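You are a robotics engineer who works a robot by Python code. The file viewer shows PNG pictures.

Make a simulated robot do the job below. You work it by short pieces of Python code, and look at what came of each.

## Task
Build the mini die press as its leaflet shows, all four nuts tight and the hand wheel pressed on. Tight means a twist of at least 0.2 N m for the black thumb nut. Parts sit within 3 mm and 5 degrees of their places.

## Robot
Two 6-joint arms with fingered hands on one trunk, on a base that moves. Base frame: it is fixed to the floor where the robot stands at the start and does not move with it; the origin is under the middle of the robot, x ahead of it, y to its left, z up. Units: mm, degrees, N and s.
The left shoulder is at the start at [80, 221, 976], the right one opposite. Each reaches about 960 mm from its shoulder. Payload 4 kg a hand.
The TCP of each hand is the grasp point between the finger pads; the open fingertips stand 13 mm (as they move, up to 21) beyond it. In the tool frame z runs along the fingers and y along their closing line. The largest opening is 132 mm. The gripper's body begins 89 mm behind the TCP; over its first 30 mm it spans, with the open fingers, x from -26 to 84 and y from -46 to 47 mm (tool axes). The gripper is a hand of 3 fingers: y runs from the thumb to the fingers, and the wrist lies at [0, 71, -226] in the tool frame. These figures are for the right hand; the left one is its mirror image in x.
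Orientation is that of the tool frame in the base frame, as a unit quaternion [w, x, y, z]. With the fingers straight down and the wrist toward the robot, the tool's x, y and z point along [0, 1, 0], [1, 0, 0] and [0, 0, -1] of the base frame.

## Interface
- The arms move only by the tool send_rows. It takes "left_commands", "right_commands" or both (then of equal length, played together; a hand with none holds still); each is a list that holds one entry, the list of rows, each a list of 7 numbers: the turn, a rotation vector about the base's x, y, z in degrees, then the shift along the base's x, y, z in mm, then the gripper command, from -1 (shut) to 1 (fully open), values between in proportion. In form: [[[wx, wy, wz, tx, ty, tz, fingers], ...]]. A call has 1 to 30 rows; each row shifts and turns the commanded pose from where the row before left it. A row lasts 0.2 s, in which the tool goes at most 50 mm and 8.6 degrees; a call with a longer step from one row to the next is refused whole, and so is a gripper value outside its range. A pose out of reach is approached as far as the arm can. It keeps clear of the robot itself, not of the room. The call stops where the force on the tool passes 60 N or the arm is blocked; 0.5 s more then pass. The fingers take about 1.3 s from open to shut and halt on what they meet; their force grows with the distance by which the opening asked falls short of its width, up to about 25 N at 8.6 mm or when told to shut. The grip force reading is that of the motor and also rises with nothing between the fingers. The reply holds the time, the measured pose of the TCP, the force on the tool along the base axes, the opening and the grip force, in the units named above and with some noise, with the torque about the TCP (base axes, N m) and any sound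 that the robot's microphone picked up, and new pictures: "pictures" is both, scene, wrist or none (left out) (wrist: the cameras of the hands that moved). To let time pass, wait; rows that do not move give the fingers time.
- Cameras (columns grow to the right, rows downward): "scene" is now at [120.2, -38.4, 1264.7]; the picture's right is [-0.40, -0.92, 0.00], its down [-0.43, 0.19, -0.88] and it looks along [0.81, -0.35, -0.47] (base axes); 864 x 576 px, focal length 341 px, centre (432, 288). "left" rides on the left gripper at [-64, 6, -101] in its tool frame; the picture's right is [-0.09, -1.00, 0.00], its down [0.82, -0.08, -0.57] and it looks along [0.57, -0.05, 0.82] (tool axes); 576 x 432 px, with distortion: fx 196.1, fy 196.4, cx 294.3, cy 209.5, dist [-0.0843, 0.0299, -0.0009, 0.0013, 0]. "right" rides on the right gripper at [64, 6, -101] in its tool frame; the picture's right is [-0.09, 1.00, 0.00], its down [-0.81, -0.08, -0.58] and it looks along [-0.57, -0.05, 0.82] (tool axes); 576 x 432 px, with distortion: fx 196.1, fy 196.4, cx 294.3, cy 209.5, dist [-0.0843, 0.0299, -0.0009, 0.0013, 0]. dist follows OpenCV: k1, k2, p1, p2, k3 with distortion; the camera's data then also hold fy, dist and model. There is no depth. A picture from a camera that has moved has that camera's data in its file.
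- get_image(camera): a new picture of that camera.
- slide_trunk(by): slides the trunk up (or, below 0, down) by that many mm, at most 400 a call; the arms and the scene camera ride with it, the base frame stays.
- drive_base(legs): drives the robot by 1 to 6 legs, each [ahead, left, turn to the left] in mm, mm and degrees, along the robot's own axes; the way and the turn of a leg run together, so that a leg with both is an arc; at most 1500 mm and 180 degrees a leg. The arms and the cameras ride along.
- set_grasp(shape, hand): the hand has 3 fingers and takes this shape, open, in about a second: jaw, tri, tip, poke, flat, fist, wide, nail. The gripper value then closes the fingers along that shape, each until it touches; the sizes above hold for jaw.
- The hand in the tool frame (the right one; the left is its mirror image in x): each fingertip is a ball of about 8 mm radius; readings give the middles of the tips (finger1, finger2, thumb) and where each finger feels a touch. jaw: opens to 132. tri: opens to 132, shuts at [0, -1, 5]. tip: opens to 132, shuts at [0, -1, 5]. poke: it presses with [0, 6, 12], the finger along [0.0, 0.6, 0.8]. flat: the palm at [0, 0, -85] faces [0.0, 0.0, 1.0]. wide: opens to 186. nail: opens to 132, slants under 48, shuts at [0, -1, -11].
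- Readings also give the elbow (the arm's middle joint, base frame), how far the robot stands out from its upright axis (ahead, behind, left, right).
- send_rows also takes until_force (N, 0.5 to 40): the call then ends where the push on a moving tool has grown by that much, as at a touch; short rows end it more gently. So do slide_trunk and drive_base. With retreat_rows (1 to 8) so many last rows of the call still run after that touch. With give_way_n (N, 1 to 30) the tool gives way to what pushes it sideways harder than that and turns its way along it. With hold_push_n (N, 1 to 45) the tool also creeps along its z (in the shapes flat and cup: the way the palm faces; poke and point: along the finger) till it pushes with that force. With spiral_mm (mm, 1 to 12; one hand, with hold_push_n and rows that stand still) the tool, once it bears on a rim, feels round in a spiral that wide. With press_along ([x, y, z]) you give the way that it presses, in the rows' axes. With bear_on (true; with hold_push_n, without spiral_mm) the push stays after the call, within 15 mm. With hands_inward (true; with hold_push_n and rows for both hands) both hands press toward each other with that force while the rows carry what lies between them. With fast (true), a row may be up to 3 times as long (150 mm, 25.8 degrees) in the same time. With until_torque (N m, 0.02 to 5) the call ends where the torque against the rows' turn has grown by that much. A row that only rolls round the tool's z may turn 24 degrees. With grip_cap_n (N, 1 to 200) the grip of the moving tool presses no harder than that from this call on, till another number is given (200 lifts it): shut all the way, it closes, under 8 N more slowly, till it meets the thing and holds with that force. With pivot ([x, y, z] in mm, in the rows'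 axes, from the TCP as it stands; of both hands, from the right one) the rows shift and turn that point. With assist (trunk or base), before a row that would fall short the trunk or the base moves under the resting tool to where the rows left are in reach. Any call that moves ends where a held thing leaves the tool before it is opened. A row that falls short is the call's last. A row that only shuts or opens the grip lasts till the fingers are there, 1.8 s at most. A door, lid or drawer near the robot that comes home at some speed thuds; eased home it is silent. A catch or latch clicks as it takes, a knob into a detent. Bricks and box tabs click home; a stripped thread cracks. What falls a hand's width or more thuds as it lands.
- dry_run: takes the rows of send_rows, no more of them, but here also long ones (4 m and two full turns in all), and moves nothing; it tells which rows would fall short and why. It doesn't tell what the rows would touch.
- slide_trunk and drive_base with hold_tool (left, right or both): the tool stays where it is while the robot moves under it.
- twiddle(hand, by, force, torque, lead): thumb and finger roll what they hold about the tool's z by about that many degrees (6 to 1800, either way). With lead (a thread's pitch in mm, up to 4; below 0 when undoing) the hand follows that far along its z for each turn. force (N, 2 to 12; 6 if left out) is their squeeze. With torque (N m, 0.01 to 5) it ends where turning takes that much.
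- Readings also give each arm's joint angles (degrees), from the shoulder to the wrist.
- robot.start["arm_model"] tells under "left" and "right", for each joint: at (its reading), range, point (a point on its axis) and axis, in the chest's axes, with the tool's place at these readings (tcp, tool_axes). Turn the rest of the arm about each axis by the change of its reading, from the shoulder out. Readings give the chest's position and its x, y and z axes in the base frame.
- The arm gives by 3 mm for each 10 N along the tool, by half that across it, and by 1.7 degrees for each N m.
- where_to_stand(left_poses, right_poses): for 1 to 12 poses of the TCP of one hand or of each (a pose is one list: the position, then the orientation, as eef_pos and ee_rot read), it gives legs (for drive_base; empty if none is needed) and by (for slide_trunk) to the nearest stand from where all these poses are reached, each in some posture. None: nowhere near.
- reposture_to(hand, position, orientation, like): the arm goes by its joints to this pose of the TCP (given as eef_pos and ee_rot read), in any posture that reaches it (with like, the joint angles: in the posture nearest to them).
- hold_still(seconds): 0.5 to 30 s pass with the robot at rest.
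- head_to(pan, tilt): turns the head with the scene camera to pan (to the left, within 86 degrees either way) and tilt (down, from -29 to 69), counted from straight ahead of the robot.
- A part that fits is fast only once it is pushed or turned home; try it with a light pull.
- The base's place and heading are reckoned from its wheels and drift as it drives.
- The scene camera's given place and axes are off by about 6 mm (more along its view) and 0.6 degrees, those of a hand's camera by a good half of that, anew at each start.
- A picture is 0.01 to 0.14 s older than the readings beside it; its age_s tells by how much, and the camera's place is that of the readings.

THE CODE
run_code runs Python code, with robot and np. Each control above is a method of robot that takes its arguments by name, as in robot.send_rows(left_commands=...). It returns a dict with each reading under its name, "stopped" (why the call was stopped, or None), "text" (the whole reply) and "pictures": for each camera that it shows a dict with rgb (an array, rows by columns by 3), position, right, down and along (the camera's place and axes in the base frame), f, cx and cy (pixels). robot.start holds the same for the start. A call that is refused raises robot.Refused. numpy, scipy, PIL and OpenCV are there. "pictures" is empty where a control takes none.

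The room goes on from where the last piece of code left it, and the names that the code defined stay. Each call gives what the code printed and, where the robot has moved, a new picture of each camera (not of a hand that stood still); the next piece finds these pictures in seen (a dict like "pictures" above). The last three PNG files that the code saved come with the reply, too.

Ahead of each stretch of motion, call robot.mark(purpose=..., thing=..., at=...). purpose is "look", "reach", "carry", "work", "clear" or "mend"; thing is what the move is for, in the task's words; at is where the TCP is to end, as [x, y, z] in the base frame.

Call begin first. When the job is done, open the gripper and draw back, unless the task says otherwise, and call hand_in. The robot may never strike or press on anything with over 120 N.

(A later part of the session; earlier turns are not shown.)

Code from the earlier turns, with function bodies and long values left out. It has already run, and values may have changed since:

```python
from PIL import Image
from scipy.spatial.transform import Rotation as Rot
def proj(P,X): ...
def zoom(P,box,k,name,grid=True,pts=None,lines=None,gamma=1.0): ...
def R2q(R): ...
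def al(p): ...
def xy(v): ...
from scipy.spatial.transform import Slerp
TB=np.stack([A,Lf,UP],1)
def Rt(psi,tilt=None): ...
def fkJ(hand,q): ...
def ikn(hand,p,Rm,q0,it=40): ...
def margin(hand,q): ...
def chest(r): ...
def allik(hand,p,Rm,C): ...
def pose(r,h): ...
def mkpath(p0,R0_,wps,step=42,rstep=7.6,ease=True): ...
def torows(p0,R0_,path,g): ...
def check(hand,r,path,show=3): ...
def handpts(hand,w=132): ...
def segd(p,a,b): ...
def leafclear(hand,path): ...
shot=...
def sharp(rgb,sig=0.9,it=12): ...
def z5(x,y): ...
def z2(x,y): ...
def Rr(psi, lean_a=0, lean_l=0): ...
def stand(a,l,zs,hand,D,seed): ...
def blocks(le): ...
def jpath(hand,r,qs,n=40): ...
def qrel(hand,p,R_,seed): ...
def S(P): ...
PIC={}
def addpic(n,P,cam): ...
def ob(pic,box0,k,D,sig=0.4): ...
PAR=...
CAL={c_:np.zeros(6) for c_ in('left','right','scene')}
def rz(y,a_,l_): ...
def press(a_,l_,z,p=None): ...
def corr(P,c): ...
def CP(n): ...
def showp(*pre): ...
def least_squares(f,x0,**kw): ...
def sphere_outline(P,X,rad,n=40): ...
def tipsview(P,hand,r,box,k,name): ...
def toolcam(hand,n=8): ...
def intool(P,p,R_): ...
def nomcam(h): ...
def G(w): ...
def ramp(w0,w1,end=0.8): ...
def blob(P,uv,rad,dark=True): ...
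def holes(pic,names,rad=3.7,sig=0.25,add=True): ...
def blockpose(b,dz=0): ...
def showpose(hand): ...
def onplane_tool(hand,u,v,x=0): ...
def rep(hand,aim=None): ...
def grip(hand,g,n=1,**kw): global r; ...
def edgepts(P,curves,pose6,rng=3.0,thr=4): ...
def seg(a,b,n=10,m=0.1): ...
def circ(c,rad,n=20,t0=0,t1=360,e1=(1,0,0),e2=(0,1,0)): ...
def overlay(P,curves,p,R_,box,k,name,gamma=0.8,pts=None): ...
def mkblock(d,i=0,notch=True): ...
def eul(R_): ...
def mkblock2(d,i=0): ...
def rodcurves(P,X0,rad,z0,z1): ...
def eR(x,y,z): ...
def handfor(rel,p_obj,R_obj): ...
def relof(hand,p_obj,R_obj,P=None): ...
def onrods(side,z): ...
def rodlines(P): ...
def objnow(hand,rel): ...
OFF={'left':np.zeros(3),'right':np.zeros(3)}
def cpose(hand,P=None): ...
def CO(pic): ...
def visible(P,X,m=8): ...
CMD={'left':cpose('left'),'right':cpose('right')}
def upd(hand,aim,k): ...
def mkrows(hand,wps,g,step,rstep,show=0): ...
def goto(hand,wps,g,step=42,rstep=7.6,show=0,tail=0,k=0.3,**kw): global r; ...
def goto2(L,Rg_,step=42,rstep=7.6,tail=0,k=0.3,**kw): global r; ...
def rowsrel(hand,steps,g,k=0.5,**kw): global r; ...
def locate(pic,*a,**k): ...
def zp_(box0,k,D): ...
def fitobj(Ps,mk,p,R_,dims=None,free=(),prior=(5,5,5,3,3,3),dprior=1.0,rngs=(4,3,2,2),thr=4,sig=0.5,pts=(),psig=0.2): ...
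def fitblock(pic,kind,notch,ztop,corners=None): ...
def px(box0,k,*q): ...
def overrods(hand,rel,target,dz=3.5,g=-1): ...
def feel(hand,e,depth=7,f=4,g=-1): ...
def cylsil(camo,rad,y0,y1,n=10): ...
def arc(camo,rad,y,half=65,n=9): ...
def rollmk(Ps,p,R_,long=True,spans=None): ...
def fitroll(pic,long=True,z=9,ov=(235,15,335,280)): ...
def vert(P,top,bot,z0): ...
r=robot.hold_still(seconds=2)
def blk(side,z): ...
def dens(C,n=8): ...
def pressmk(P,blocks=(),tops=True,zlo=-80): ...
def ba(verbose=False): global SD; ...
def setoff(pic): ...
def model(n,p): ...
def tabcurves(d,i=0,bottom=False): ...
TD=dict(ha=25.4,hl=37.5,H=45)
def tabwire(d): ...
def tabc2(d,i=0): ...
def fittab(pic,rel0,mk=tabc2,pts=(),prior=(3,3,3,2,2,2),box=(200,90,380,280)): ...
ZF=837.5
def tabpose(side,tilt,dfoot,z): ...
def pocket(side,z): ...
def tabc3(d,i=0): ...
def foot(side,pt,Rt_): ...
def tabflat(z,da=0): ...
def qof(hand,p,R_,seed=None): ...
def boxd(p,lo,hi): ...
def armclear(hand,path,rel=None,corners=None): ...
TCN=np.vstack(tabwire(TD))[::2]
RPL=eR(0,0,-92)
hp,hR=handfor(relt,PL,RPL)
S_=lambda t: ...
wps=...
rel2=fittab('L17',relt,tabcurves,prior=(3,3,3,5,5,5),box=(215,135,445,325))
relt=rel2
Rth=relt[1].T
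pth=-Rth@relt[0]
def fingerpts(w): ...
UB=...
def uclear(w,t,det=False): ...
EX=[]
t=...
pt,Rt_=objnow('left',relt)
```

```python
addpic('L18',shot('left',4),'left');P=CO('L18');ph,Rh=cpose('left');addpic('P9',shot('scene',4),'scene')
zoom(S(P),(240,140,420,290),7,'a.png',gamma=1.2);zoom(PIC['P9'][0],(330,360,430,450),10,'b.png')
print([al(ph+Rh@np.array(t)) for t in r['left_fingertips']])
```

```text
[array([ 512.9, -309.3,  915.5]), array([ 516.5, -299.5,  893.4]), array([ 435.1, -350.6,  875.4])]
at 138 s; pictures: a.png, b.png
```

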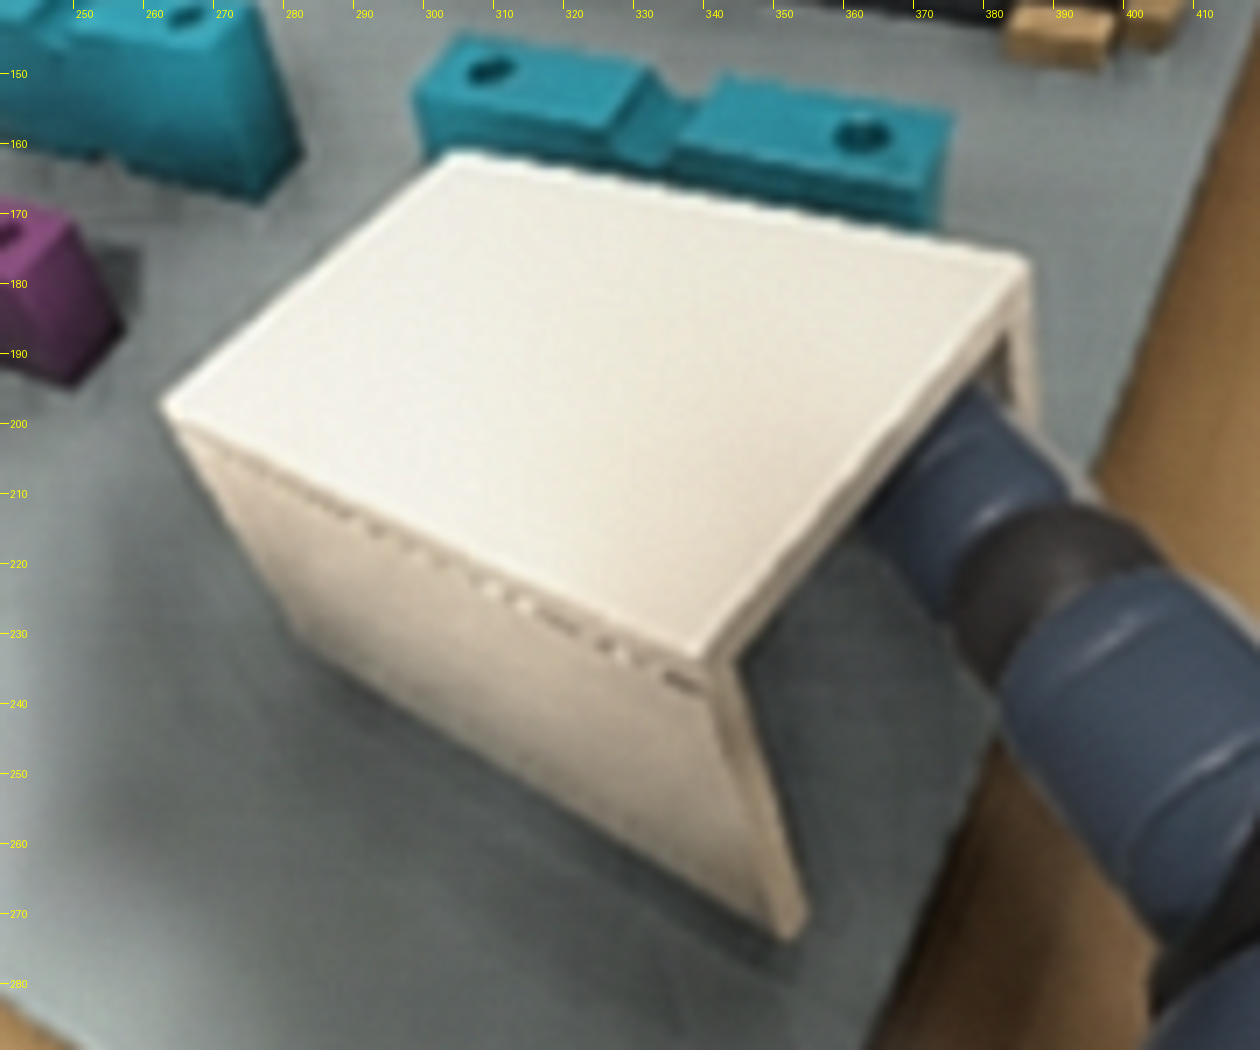

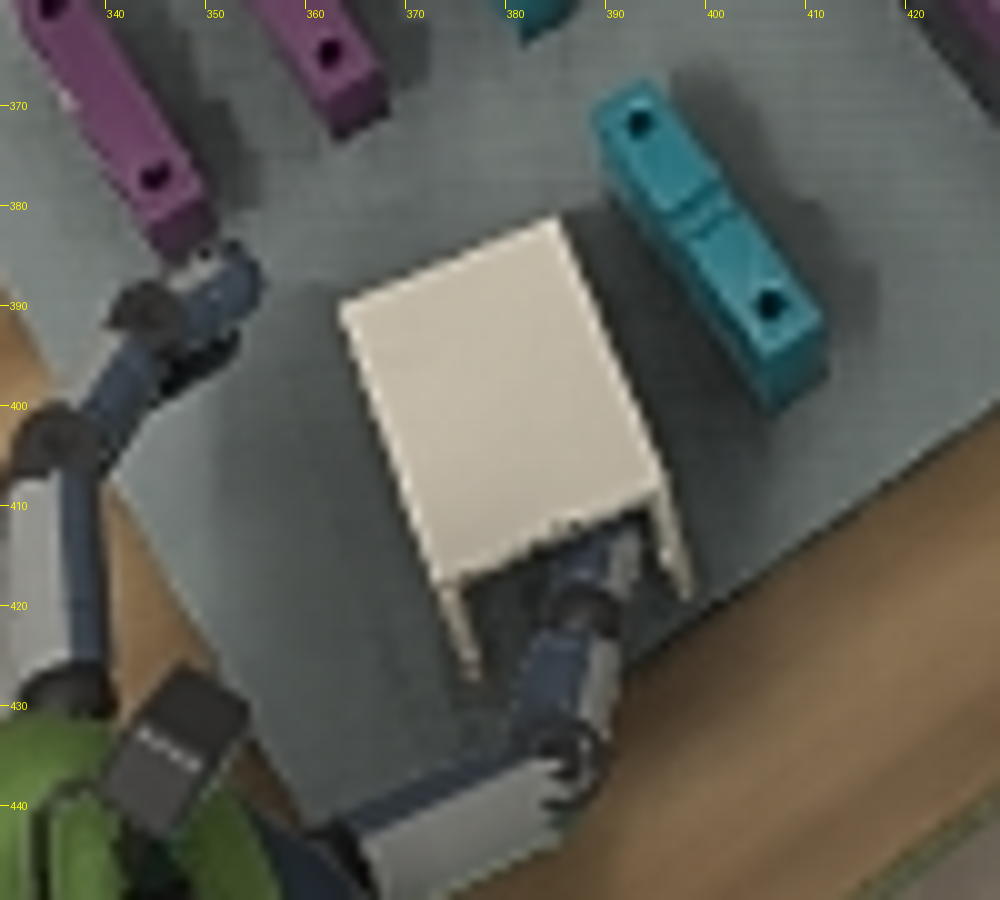

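```python
B=(240,140)
cs=px(B,7,(452,150),(1028,259),(700,657),(160,402),(788,942),(298,638))
fs=[lambda d:(d['ha'],d['hl'],0),lambda d:(d['ha'],-d['hl'],0),lambda d:(-d['ha'],-d['hl'],0),lambda d:(-d['ha'],d['hl'],0),lambda d:(-d['ha'],-d['hl'],-d['H']),lambda d:(-d['ha'],d['hl'],-d['H'])]
pt,Rt_,d,M=fitobj([P],tabcurves,xy([475,-340,878]),eR(0,0,-85),TD,prior=(30,30,30,30,30,30),pts=[(0,f,np.array(c_)) for f,c_ in zip(fs,cs)],psig=0.4,rngs=(2,))
print(al(pt),eul(Rt_),'feet z',[round(float((pt+Rt_@[x*25.4,y*37.5,-44.6])[2]),1) for x in(1,-1) for y in(1,-1)])
print('thumb in table frame',Rt_.T@(ph+Rh@np.array(r['left_fingertips'][2])-pt))
```

```text
fit n=46 med 0.21px dx [6.58, -3.34, 4.87, -11.13, 0.9, -16.49] sd [0.28, 0.15, 0.34, 0.2, 0.3, 0.2] {} [[-0.1, -0.4], [0.3, 0.1], [-0.7, 1.0], [-0.4, 0.4], [0.2, 0.3], [1.8, 1.6]]
[ 472.2 -346.8  882.9] [-11.11, -0.7, -101.47] feet z [832.2, 846.6, 831.6, 846.0]
thumb in table frame [ 11.  -33.6 -14.3]
at 138 s; pictures: none, as the robot has not moved
```

```python
robot.mark(purpose="mend", thing="feed table (let it down off the thumb)", at=list(ph+xy([-28,4,-18])))
rowsrel('left',[(0,0,-5),(0,0,-7),(0,0,-6),(-3,0,-2),(-8,1,0),(-9,2,0),(-8,1,0),(0,0,0)],G(80))
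addpic('L19',shot('left',4),'left');P=CO('L19');ph,Rh=cpose('left')
pt,Rt_,d,M=fitobj([P],tabcurves,xy([464,-345,875.5]),eR(0,0,-101.5),TD,prior=(8,8,2,2,2,5),rngs=(10,6,4,2))
print(al(pt),eul(Rt_));print('thumb in table frame',Rt_.T@(ph+Rh@np.array(r['left_fingertips'][2])-pt))
overlay(P,tabwire(TD),pt,Rt_,(220,140,400,290),5,'a.png')
```

```text
t 139.7 left stopped:None F [-0.3 -0.3 -0.9] T [-0.02, 0.02, 0.03] w 79.3 g 0.0 at [444.53, -319.9, 871.48] err [-0.13, 0.06, -0.21] rot [-0.05, 0.06, 0.03]
fit n=44 med 0.08px dx [-0.76, 4.17, 2.37, 0.99, 0.41, 2.6] sd [0.38, 0.52, 0.51, 0.32, 0.4, 0.31] {} []
[ 468.2 -345.1  877.9] [1.0, 0.39, -98.9]
thumb in table frame [ 11.4 -60.8 -20.9]
at 140 s; pictures: scene, left, a.png
```

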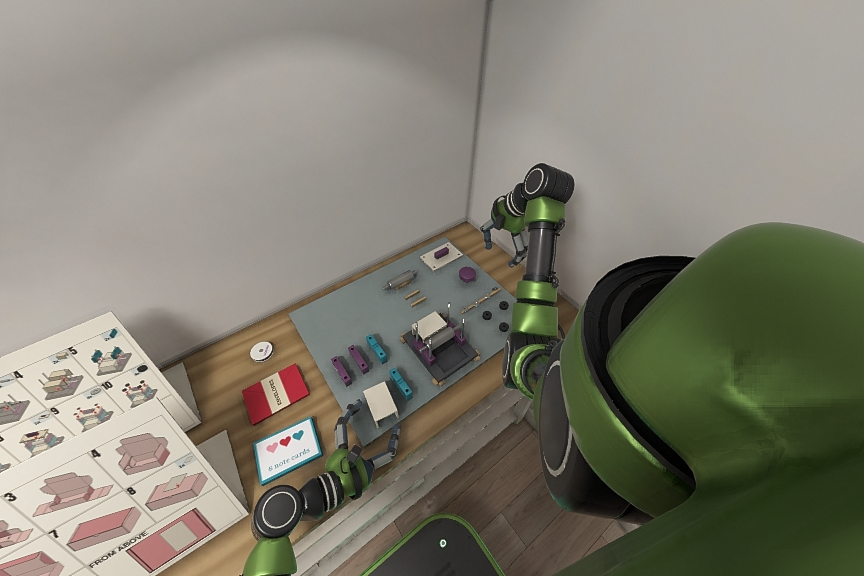

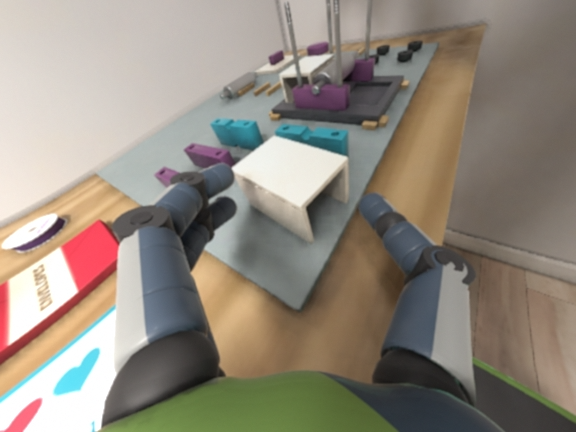

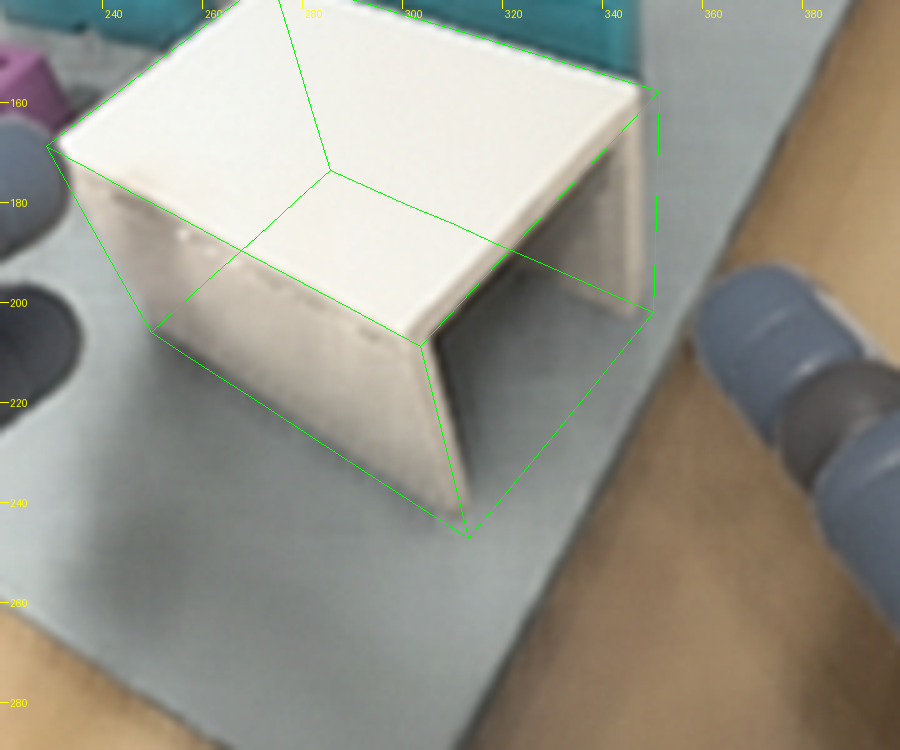

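```python
def Rtool(psi,rx=0,ry=0): return Rr(psi)@Rot.from_euler('xy',[rx,ry],degrees=True).as_matrix()
CMD['left']=cpose('left');p0,R0_=CMD['left']
LP2=(xy([480,-170,1005]),Rr(90,0,-20))
sl=Slerp([0,1],Rot.from_matrix([R0_,LP2[1]]))
wL=[(p0+xy([-4,4,55]),R0_),(xy([455,-270,985]),sl([0.35]).as_matrix()[0]),LP2]
path=mkpath(p0,R0_,wL);check('left',r,path,3);armclear('left',path)
CMD['right']=cpose('right')
Rg=Rtool(-106,2,0);Rg=Rot.from_rotvec(np.radians(-6)*(Rr(-101)@[0,-1,0])).as_matrix()@Rg
print('tips dz',[round(float((Rg@np.array(t))[2]),1) for t in([12,33,5],[-12,33,5],[0,-33,4.2])],'wrist',al(Rg@[0,71,-226]))
pg=xy([473,-347,875])
wR=[(xy([600,-620,1000]),Rr(-160)),(xy([570,-480,995]),Rr(-140,0,-6)),(xy([510,-380,950]),Rr(-120,0,-6)),(pg+[0,0,34],Rg)]
path=mkpath(*CMD['right'],wR+[(pg,Rg)]);check('right',r,path,2);armclear('right',path)
```

```text
0 tcp [ 443. -319.  892.] q [-27. -18. 111.  65. -72.   7.] elb [ 69.  50. 990.] wr [ 375. -106.  970.] e0
3 tcp [ 446. -296.  967.] q [-28. -20. 129.  56. -74.  38.] elb [ 60.  57. 993.] wr [ 354. -104. 1069.] e0
6 tcp [ 459. -257.  990.] q [-28. -18. 138.  45. -78.  70.] elb [ 73.  50. 990.] wr [ 349. -101. 1130.] e0
9 tcp [ 469. -219. 1000.] q [-27. -11. 142.  35. -88.  97.] elb [111.  29. 983.] wr [ 363. -103. 1177.] e0
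12 tcp [ 478. -177. 1005.] q [ -24.   -2.  141.   31. -101.  119.] elb [163.   3. 982.] wr [ 396. -101. 1213.] e0
13 tcp [ 480. -170. 1005.] q [ -23.   -1.  140.   30. -103.  122.] elb [171.  -0. 982.] wr [ 403.  -99. 1217.] e0
rows 14 min margin 5 max joint step 13
{'mailer': 84, 'rods': 169, 'low': 17, 'obj': 999}
tips dz [-5.2, -7.7, -2.7] wrist [-44.6 -71.3 221.4]
0 tcp [ 576. -765. 1000.] q [  43.   29.   99.   32. -100.  139.] elb [ 294. -576. 1046.] wr [ 507. -778. 1226.] e0
2 tcp [ 593. -688. 1000.] q [  35.   25.  106.   31. -101.  143.] elb [ 294. -541. 1032.] wr [ 525. -707. 1226.] e0
4 tcp [ 600. -610. 1000.] q [  27.   21.  112.   30. -102.  145.] elb [ 288. -507. 1020.] wr [ 533. -636. 1225.] e0
6 tcp [ 588. -533.  998.] q [  20.   15.  121.   32. -102.  143.] elb [ 263. -475. 1004.] wr [ 514. -570. 1220.] e0
8 tcp [ 561. -460.  991.] q [  12.    8.  128.   34. -102.  140.] elb [ 228. -449.  992.] wr [ 487. -509. 1211.] e0
10 tcp [ 524. -397.  963.] q [   4.    1.  131.   35. -101.  134.] elb [ 181. -433.  983.] wr [ 461. -455. 1183.] e0
12 tcp [ 479. -352.  925.] q [ -2.  -8. 133.  37. -99. 125.] elb [ 128. -430.  981.] wr [ 430. -420. 1146.] e0
14 tcp [ 473. -347.  875.] q [ -3. -11. 127.  38. -93. 116.] elb [ 104. -431.  983.] wr [ 428. -418. 1096.] e0
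rows 15 min margin 13 max joint step 6
{'mailer': 251, 'rods': 21, 'low': -7, 'obj': 999}
at 140 s; pictures: none, as the robot has not moved
```

```python
wL=[(p0+xy([0,4,55]),R0_),(xy([480,-270,975]),sl([0.35]).as_matrix()[0]),(xy([505,-170,995]),LP2[1])]
robot.mark(purpose="reach", thing="feed table for the front pocket", at=list(pg))
goto2((wL,ramp(80,27,1),0,38),(wR,G(66),4,38),tail=2)
addpic('R19',shot('right',4),'right');P=CO('R19')
pt,Rt_,d,M=fitobj([P],tabc2,xy([473,-347,875.5]),eR(0,0,79),TD,prior=(8,8,2,.1,.1,5),rngs=(10,6,3,2));print(al(pt),eul(Rt_))
overlay(P,tabwire(TD),pt,Rt_,(200,80,400,260),5,'a.png',gamma=1.1)
```

```text
rows 14 min margin 10 max joint step 12
rows 15 min margin 13 max joint step 6
t 144.6 left stopped:None F [ 0.7 -1.3  0. ] T [-0.04, 0.05, 0.01] w 27.0 g 0.1 at [504.51, -168.85, 995.89] err [-0.49, 1.15, 0.89] rot [0.22, -0.21, -0.06]
t 144.6 right stopped:None F [-0.2  0.5 -0.7] T [-0.02, 0.02, 0.01] w 65.5 g 0.1 at [473.89, -348.19, 908.38] err [0.89, -1.19, -0.62] rot [-0.08, -0.06, -0.06]
fit n=50 med 0.15px dx [0.7, 1.73, 0.18, -0.03, -0.01, 1.18] sd [0.09, 0.12, 0.29, 0.11, 0.1, 0.21] {} []
[ 471.4 -346.   875.7] [-0.03, -0.01, 80.18]
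at 145 s; pictures: scene, right, left, a.png
```

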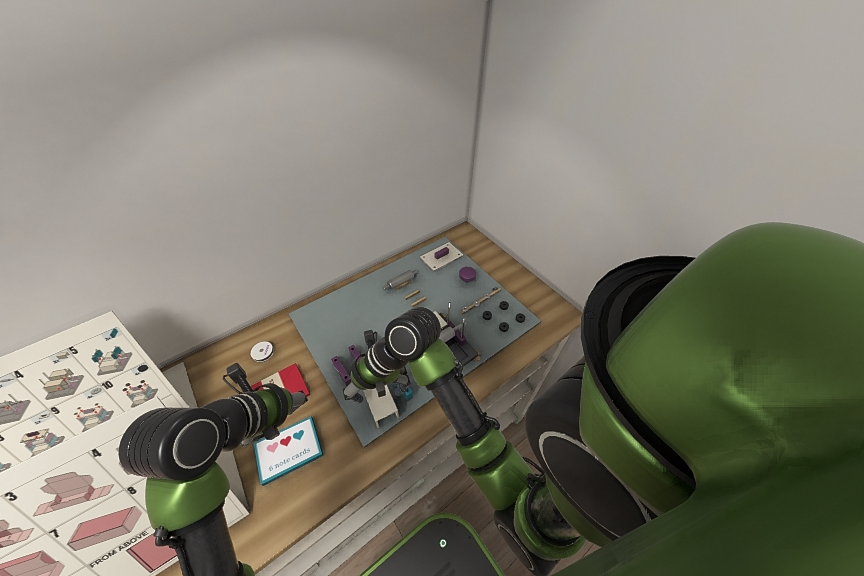

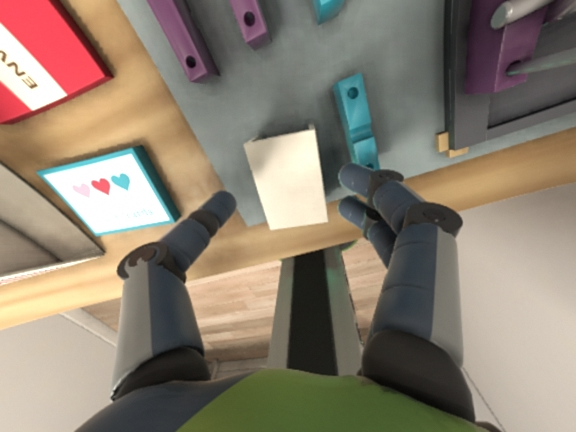

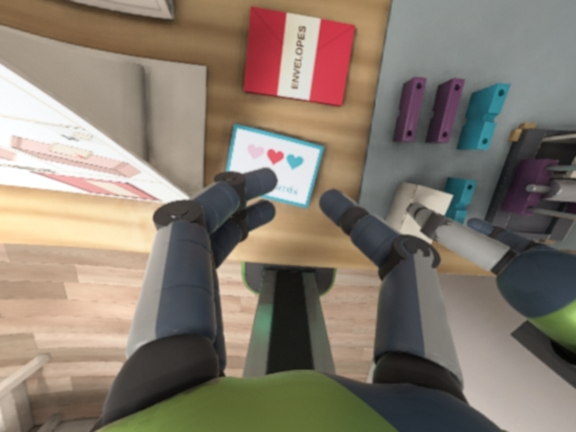

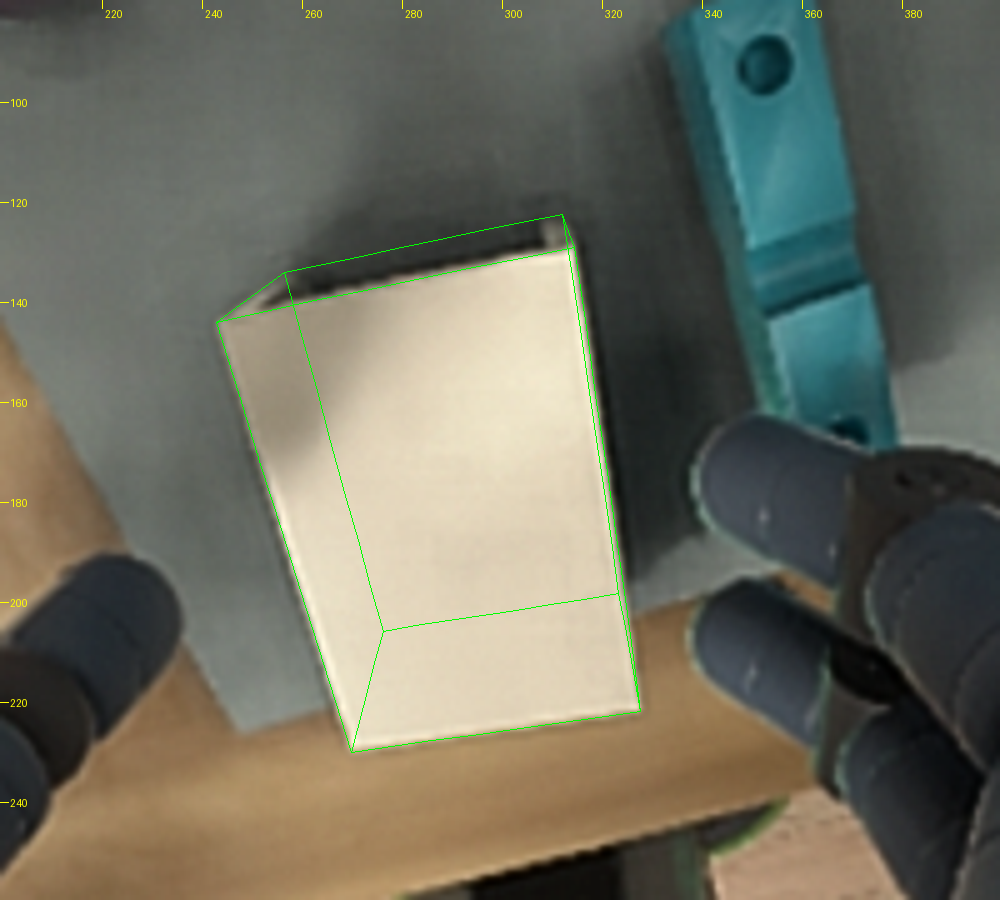

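```python
Rg=Rot.from_rotvec(np.radians(-6)*(Rr(-100)@[0,-1,0])).as_matrix()@Rtool(-100,2,0)
pg=pt+[0,0,-2.4]
goto('right',[(pg+[0,0,5],Rg),(pg,Rg)],G(63),step=13,tail=1,k=0.6)
grip('right',-1,2,grip_cap_n=12)
addpic('R20',shot('right',4),'right');relt=fittab('R20',relof('right',pt,Rt_),prior=(3,3,1,.5,1,3))
hv=handfor(relt,*tabpose(-1,8.5,2.2,851));ah=al(hv[0]);print(ah)
CMD['right']=cpose('right');p0,R0_=CMD['right'];sl=Slerp([0,1],Rot.from_matrix([R0_,hv[1]]));S_=lambda t:sl([t]).as_matrix()[0]
wps=[(p0+xy([0,2,42]),S_(0.05)),(xy([450,-420,930]),S_(0.45)),(xy([425,-500,930]),S_(0.85)),(xy([440,ah[1],922]),hv[1]),(hv[0]+xy([-4,0,8]),hv[1]),hv]
path=mkpath(p0,R0_,wps,32);check('right',r,path,2);armclear('right',path,relt,TCN)
```

```text
t 145.7 right stopped:None F [ 0.1 -0.7 -0.2] T [-0.02, -0.02, -0.01] w 62.8 g 0.0 at [470.96, -345.23, 873.81] err [-0.47, 0.76, 0.53] rot [-0.16, 0.01, 0.2]
t 147.1 right stopped:None F [0.1 0.2 0.1] T [0.0, 0.04, -0.01] w 48.0 g 12.2 at [470.99, -345.22, 873.8]
  > right_touch: [[11.0, 26.0, 4.5], [-11.9, 27.1, 4.7], [0.7, -26.4, 4.0]]
  tips [[12.5, 32.3, 5.2], [-11.7, 31.9, 4.3], [-0.1, -32.9, 3.7]]
fit n=50 med 0.13px dx [0.94, -0.65, -0.13, -0.19, -0.53, 0.14] sd [0.09, 0.1, 0.24, 0.32, 0.63, 0.19] {} []
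table [ 472.2 -345.2  875.6] [-0.22, -0.54, 80.31] in tool [ 1.4 -0.3 -1.6]
[ 474.7 -549.7  897.1]
0 tcp [ 471. -344.  889.] q [ -3. -10. 128.  40. -98. 114.] elb [ 113. -429.  983.] wr [ 433. -417. 1110.] e0
2 tcp [ 469. -351.  922.] q [ -3. -10. 134.  36. -96. 124.] elb [ 110. -429.  984.] wr [ 415. -418. 1142.] e0
4 tcp [ 459. -389.  929.] q [  3. -15. 139.  33. -91. 130.] elb [  81. -424.  987.] wr [ 385. -444. 1146.] e0
6 tcp [ 447. -428.  930.] q [ 10. -19. 142.  30. -86. 135.] elb [  55. -413.  993.] wr [ 358. -467. 1145.] e0
8 tcp [ 436. -462.  930.] q [ 15. -23. 144.  25. -80. 141.] elb [  34. -400.  999.] wr [ 336. -481. 1143.] e0
10 tcp [ 425. -498.  930.] q [ 20. -25. 145.  20. -75. 148.] elb [  23. -384. 1004.] wr [ 318. -496. 1141.] e0
12 tcp [ 440. -550.  922.] q [ 27. -21. 141.  17. -72. 153.] elb [  50. -382.  996.] wr [ 332. -526. 1131.] e0
14 tcp [ 475. -550.  897.] q [ 23. -18. 134.  14. -68. 156.] elb [  69. -397.  990.] wr [ 367. -526. 1106.] e0
rows 15 min margin 2 max joint step 6
{'mailer': 248, 'rods': 22, 'low': 7, 'obj': 8}
at 147 s; pictures: scene, right, a.png
```

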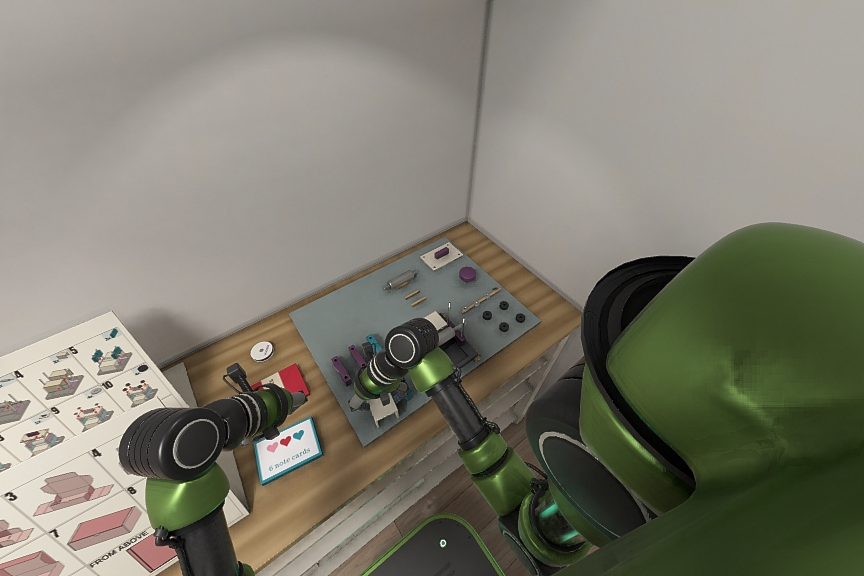

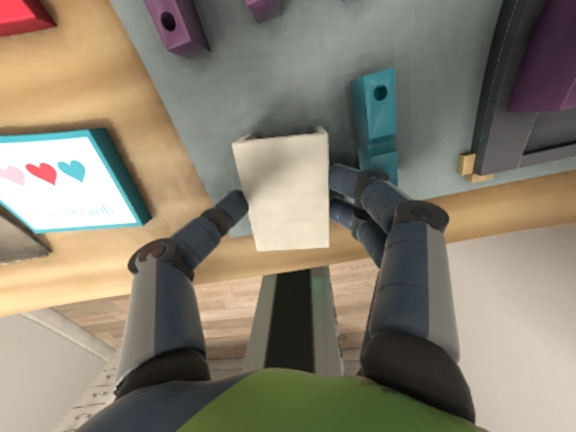

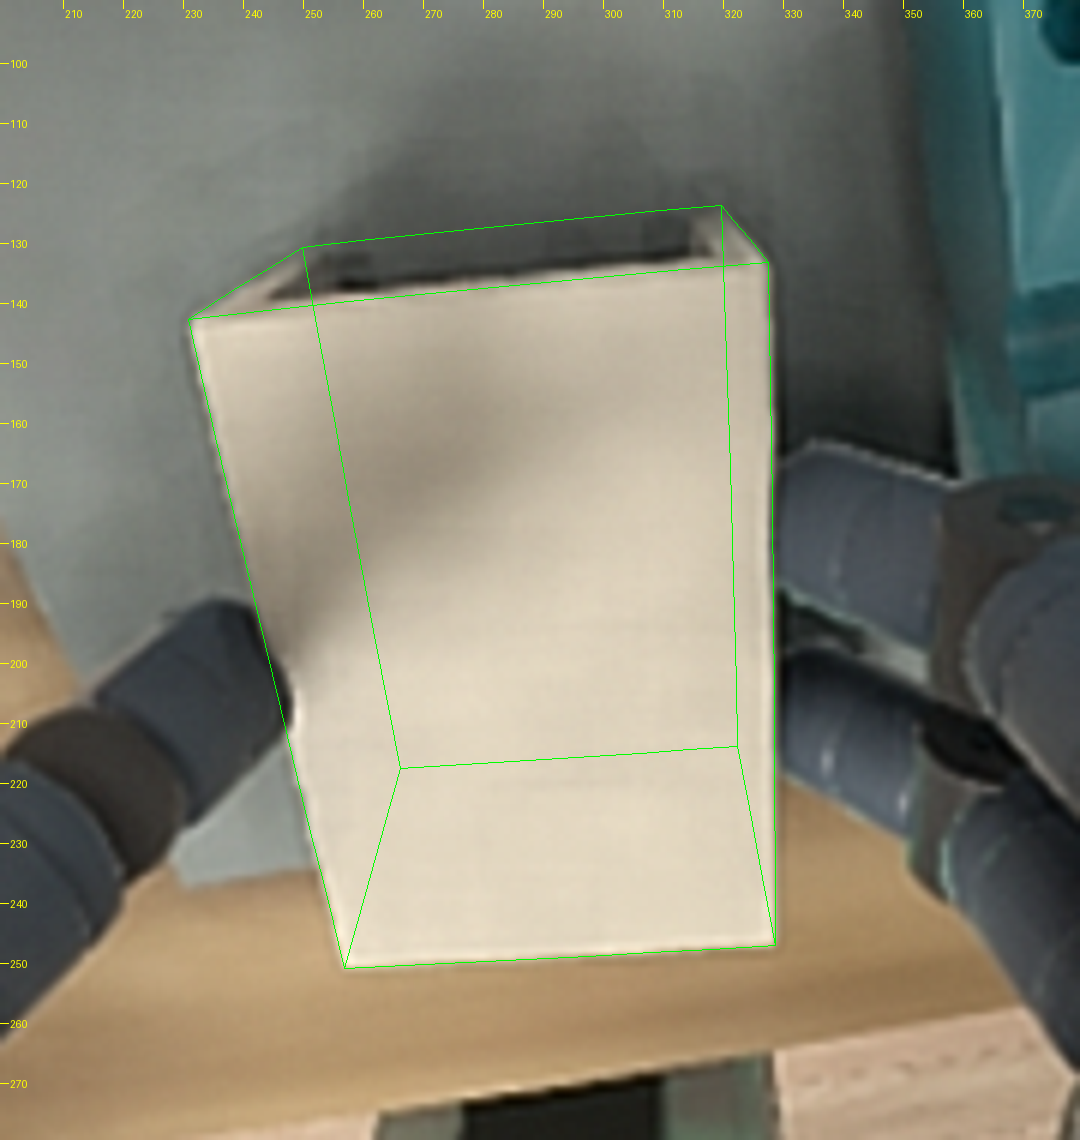

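```python
Rlev=handfor(relt,*tabpose(-1,-3,2.2,851))[1];sl=Slerp([0,1],Rot.from_matrix([R0_,Rlev]));S_=lambda t:sl([t]).as_matrix()[0]
wps=[(p0+xy([0,2,40]),S_(0.08)),(xy([462,-410,922]),S_(0.55)),(xy([440,-485,920]),S_(0.95)),(xy([444,-540,916]),Rlev),(xy([462,ah[1],906]),handfor(relt,*tabpose(-1,5,2.2,851))[1]),hv]
path=mkpath(p0,R0_,wps,30);check('right',r,path,0);armclear('right',path,relt,TCN)
d=robot.dry_run(right_commands=[torows(p0,R0_,path,-1)])['text'];print(d)
if d.startswith('every'):
    robot.mark(purpose="carry", thing="feed table into the front pocket", at=list(handfor(relt,*tabpose(-1,8.5,1,ZF))[0]))
    goto('right',wps,-1,step=30,tail=2,k=0.5)
    addpic('R21',shot('right',6),'right');P=CO('R21')
    zoom(S(P),(150,50,420,270),5,'a.png',lines=[proj(P,pocket(-1,PAR['zb']))]+rodlines(P),gamma=0.7)
```

```text
rows 16 min margin 7 max joint step 10
{'mailer': 248, 'rods': 5, 'low': 6, 'obj': 8}
every row is in reach
right fingertips at the last pose, as now bent (base frame): [[613.0, -375.0, 889.0], [606.0, -352.0, 887.0], [669.0, -342.0, 900.0]]
rows 16 min margin 7 max joint step 10
t 150.8 right stopped:None F [-15.6  10.    7.7] T [-0.35, -0.89, 0.4] w 45.5 g 11.8 at [469.34, -548.77, 901.41] err [-5.33, 0.92, 4.29] rot [-0.51, -1.35, 0.49]
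  > right_touch: [[11.1, 29.2, 5.1], [-11.8, 28.8, 6.2], [6.1, -51.1, -25.9]]
at 151 s; pictures: scene, right, left, a.png
```

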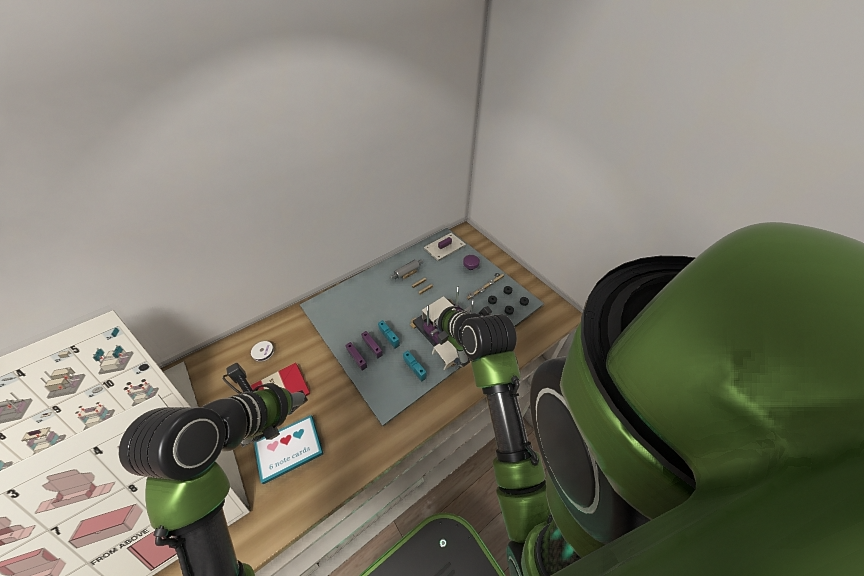

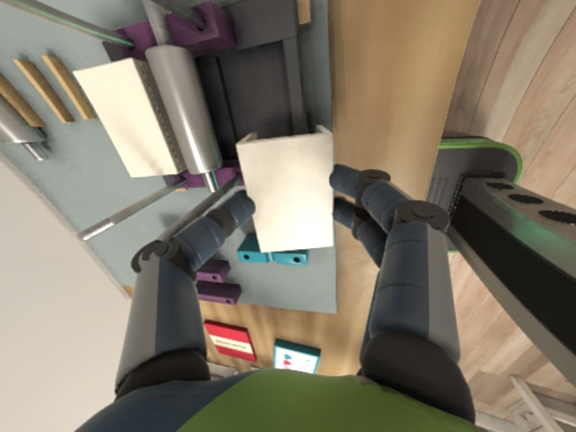

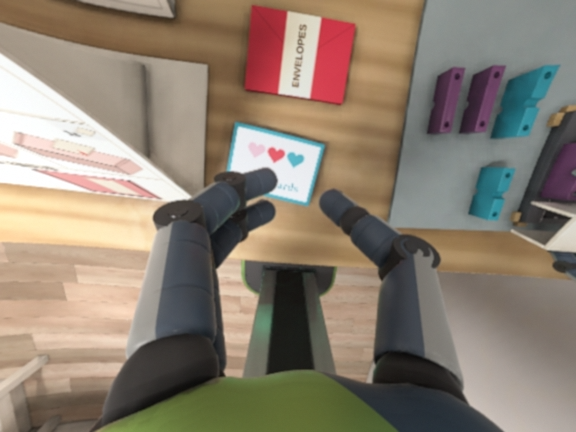

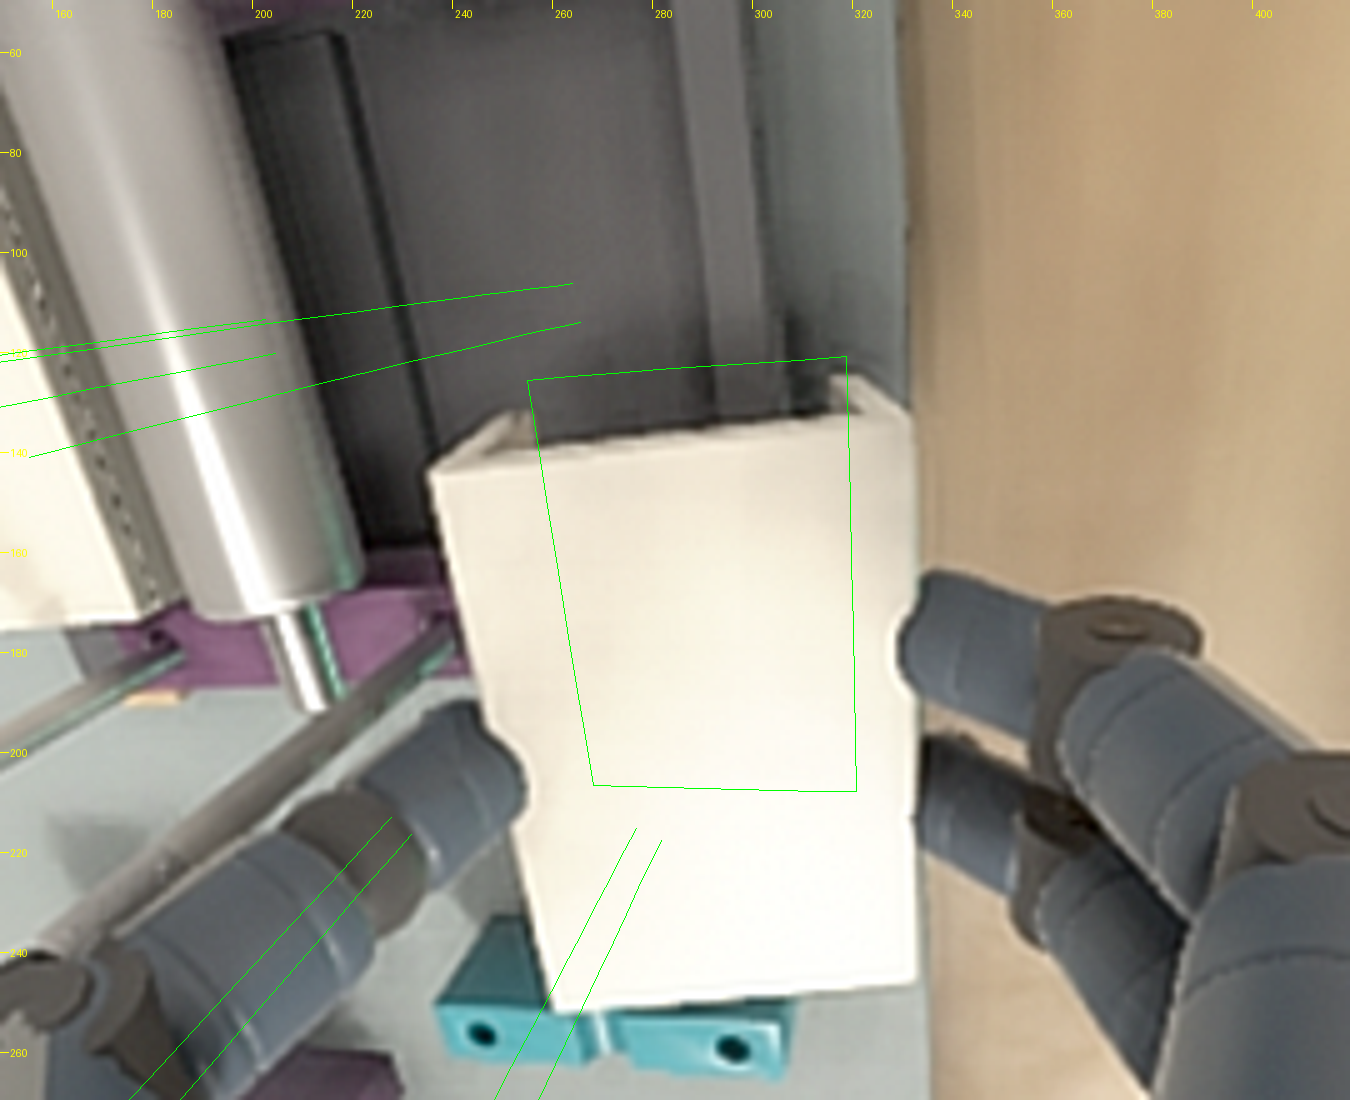

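```python
import inspect
sc=shot('scene',6);rc=shot('right',4)
Image.fromarray(sc['rgb']).resize((1728,1152),Image.BICUBIC).save('sc.png')
Image.fromarray(rc['rgb']).resize((1152,864),Image.BICUBIC).save('rc.png')
print({k:round(v,1) for k,v in PAR.items()})
print(list(PIC), OFF, CAL)
```

```text
{'ca': 523.9, 'cl': -551.1, 'yaw': -0.2, 'zb': 843.3, 'hl': 78.2, 'hw': 62.2, 'pi': 17.7, 'po': 69.9, 'pw': 38.0, 'ra': 27.9, 'rl': 48.8, 'zr': 952.7, 'zp': 855.2, 'zt': 863.1, 'zm': 830.7, 'zpl': 836.5, 'zn': 843.3, 'p1a': 499.3, 'p1l': -304.4, 'p1y': -0.5, 'p2a': 490.2, 'p2l': -358.9, 'p2y': -0.6, 't1a': 490.4, 't1l': -411.0, 't1y': -0.5, 'p3a': 606.0, 'p3l': -313.7, 'p3y': -0.4, 'p4a': 610.3, 'p4l': -362.5, 'p4y': -0.5, 't2a': 606.6, 't2l': -413.1, 't2y': -0.5, 'pla': 785.9, 'pll': -757.8, 'ply': -0.2, 'matLF_a': 426.6, 'matLF_l': -272.0, 'n1_a': 521.6, 'n1_l': -715.4, 'n2_a': 518.8, 'n2_l': -777.0, 'n3_a': 465.8, 'n3_l': -725.5, 'n4_a': 460.8, 'n4_l': -782.9, 'w1_a': 575.2, 'w1_l': -680.4, 'w1_z': 836.5, 'w2_a': 571.1, 'w2_l': -719.0, 'w2_z': 843.3, 'w3_a': 574.0, 'w3_l': -762.8, 'w3_z': 841.7, 'matRF_a': 424.9, 'matRF_l': -828.5, 'T1a': 798.7, 'T1l': -338.2, 'T1y': -0.0, 'T2a': 791.9, 'T2l': -458.2, 'T2y': -0.5, 'Tha': 25.5, 'Thl': 37.6, 'Tz': 875.0}
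['L2', 'L3', 'R2', 'R3', 'P8', 'L4', 'L5', 'L6', 'L7', 'L8', 'L9', 'L10', 'L11', 'R4', 'L12', 'R5', 'R6', 'R7', 'R8', 'R9', 'R10', 'R11', 'R12', 'R13', 'R14', 'R15', 'R16', 'R17', 'L13', 'L14', 'L15', 'L16', 'R18', 'L17', 'L18', 'P9', 'L19', 'R19', 'R20', 'R21'] {'left': array([0.1, 0.5, 0.5]), 'right': array([-1.5, -0. , -1.4])} {'left': array([-1.2, -1.5, -0.7,  0.1,  0. , -0.2]), 'right': array([ 3.5, -1.5, -1.2, -0.3,  0.3,  0.3]), 'scene': array([ 0.5, -3.4, 11.6,  0.4,  0.1, -0. ])}
at 151 s; pictures: sc.png, rc.png
```

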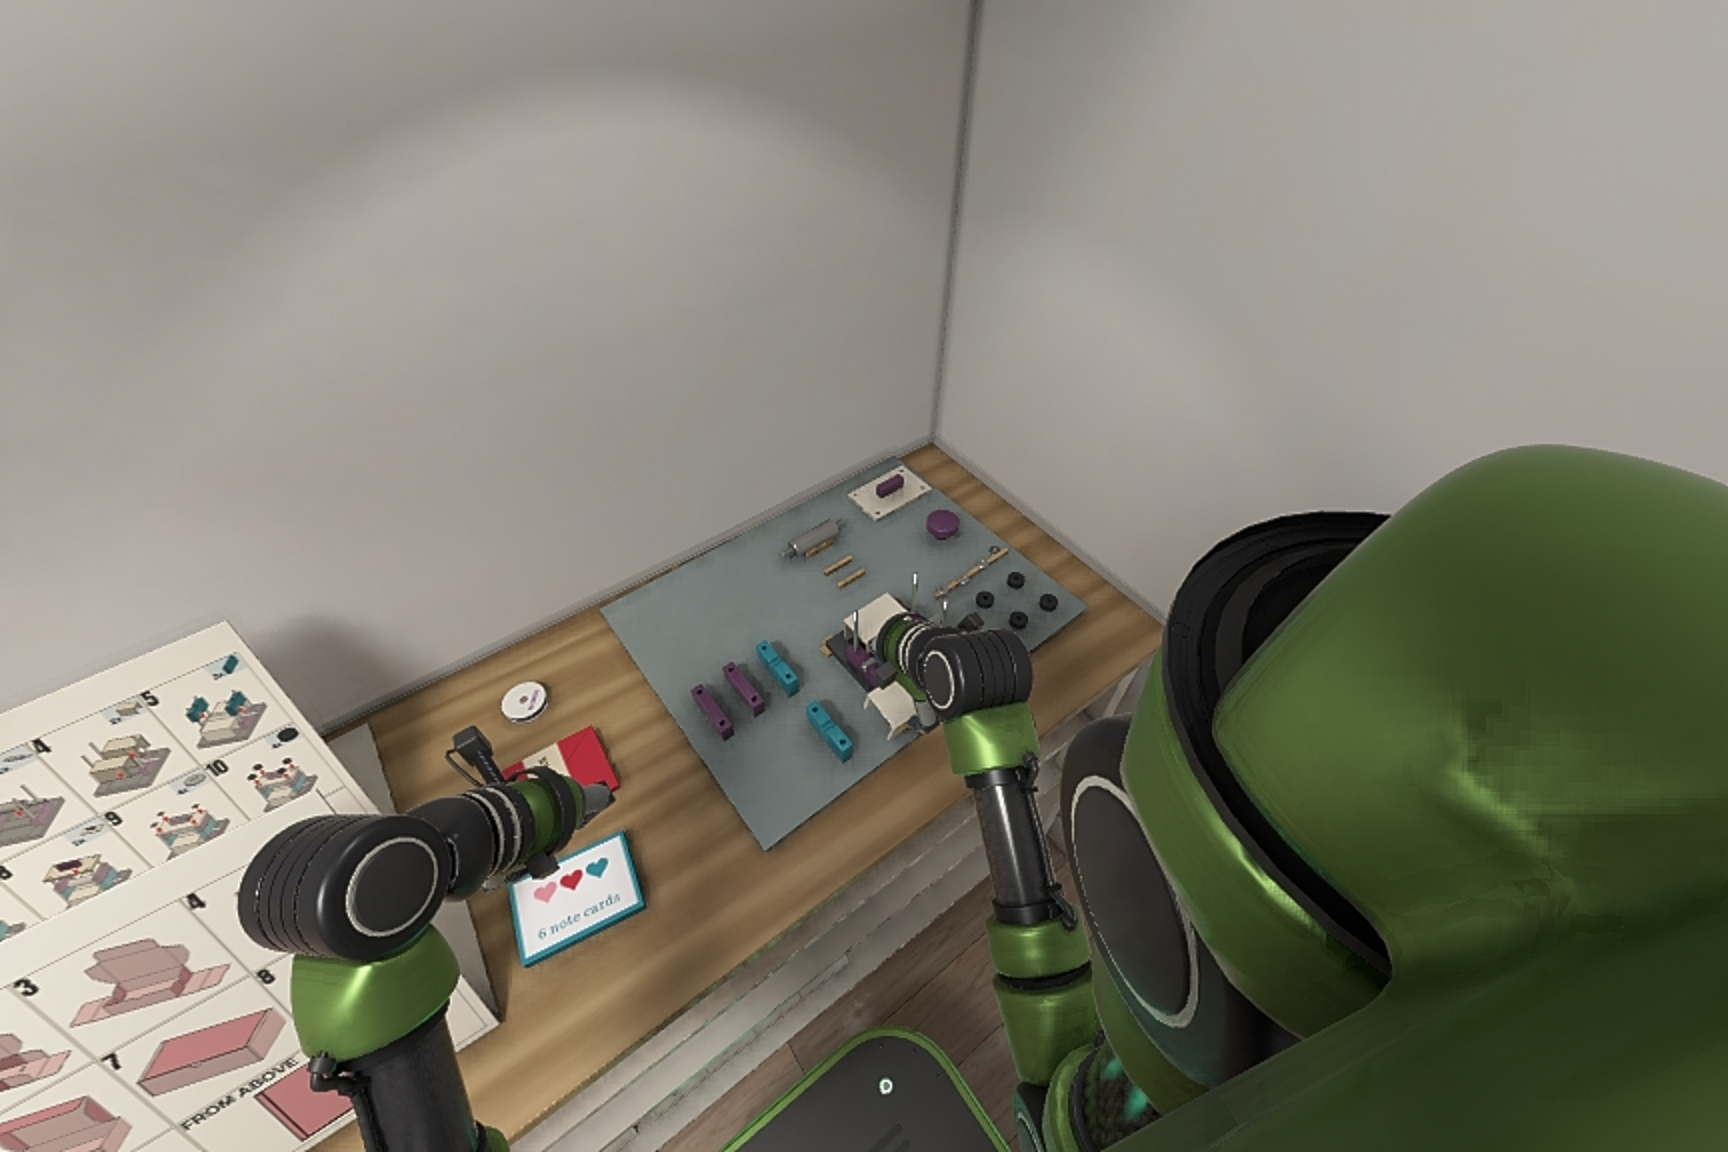

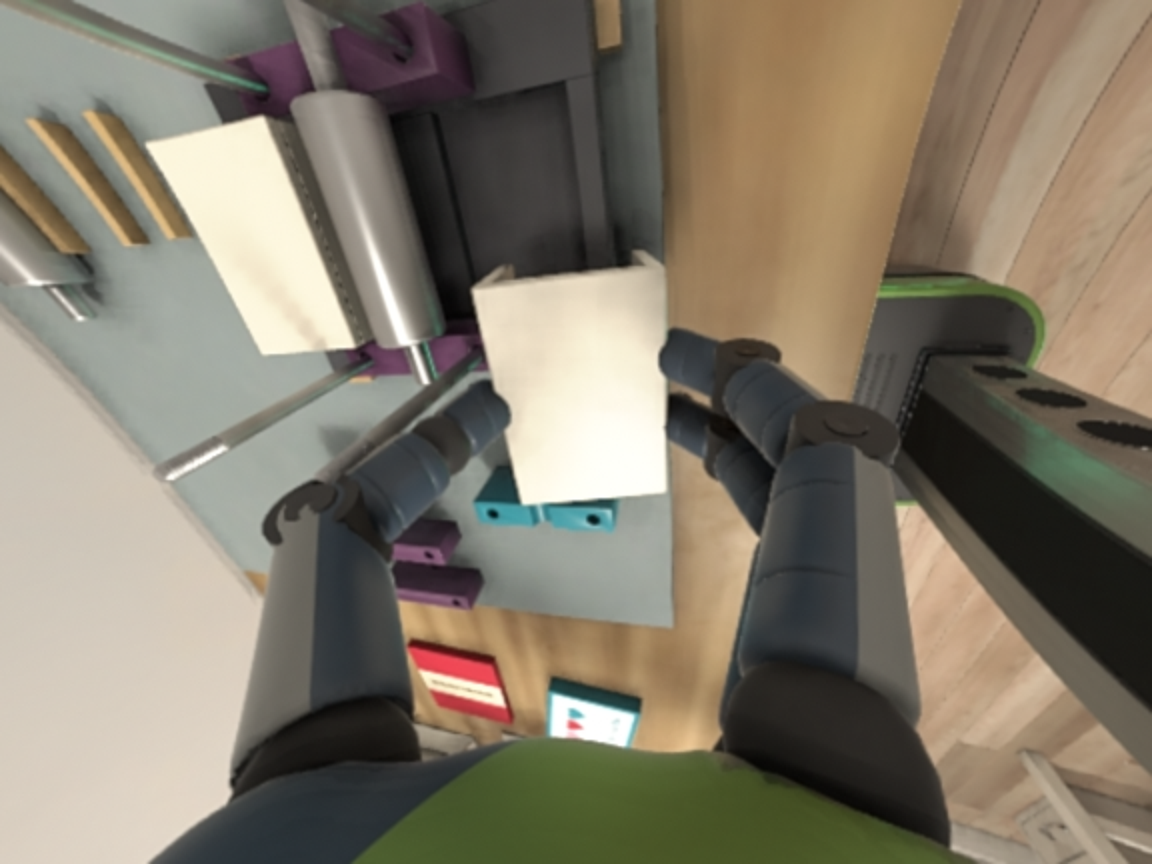

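```python
addpic('P10',sc,'scene')
for nm in ['P9','P10']:
    P=PIC[nm][0];print(nm,P['position'],P['along'],P['right'])
box=(280,200,580,440)
zoom(S(PIC['P9'][0]),box,5,'a.png');zoom(S(sc),box,5,'b.png')
```

```text
P9 [ 237.6 -185.4 1613.3] [ 0.6 -0.2 -0.8] [-0.3 -1.   0. ]
P10 [ 230.4 -183.3 1613.9] [ 0.6 -0.2 -0.8] [-0.3 -1.   0. ]
at 151 s; pictures: a.png, b.png
```

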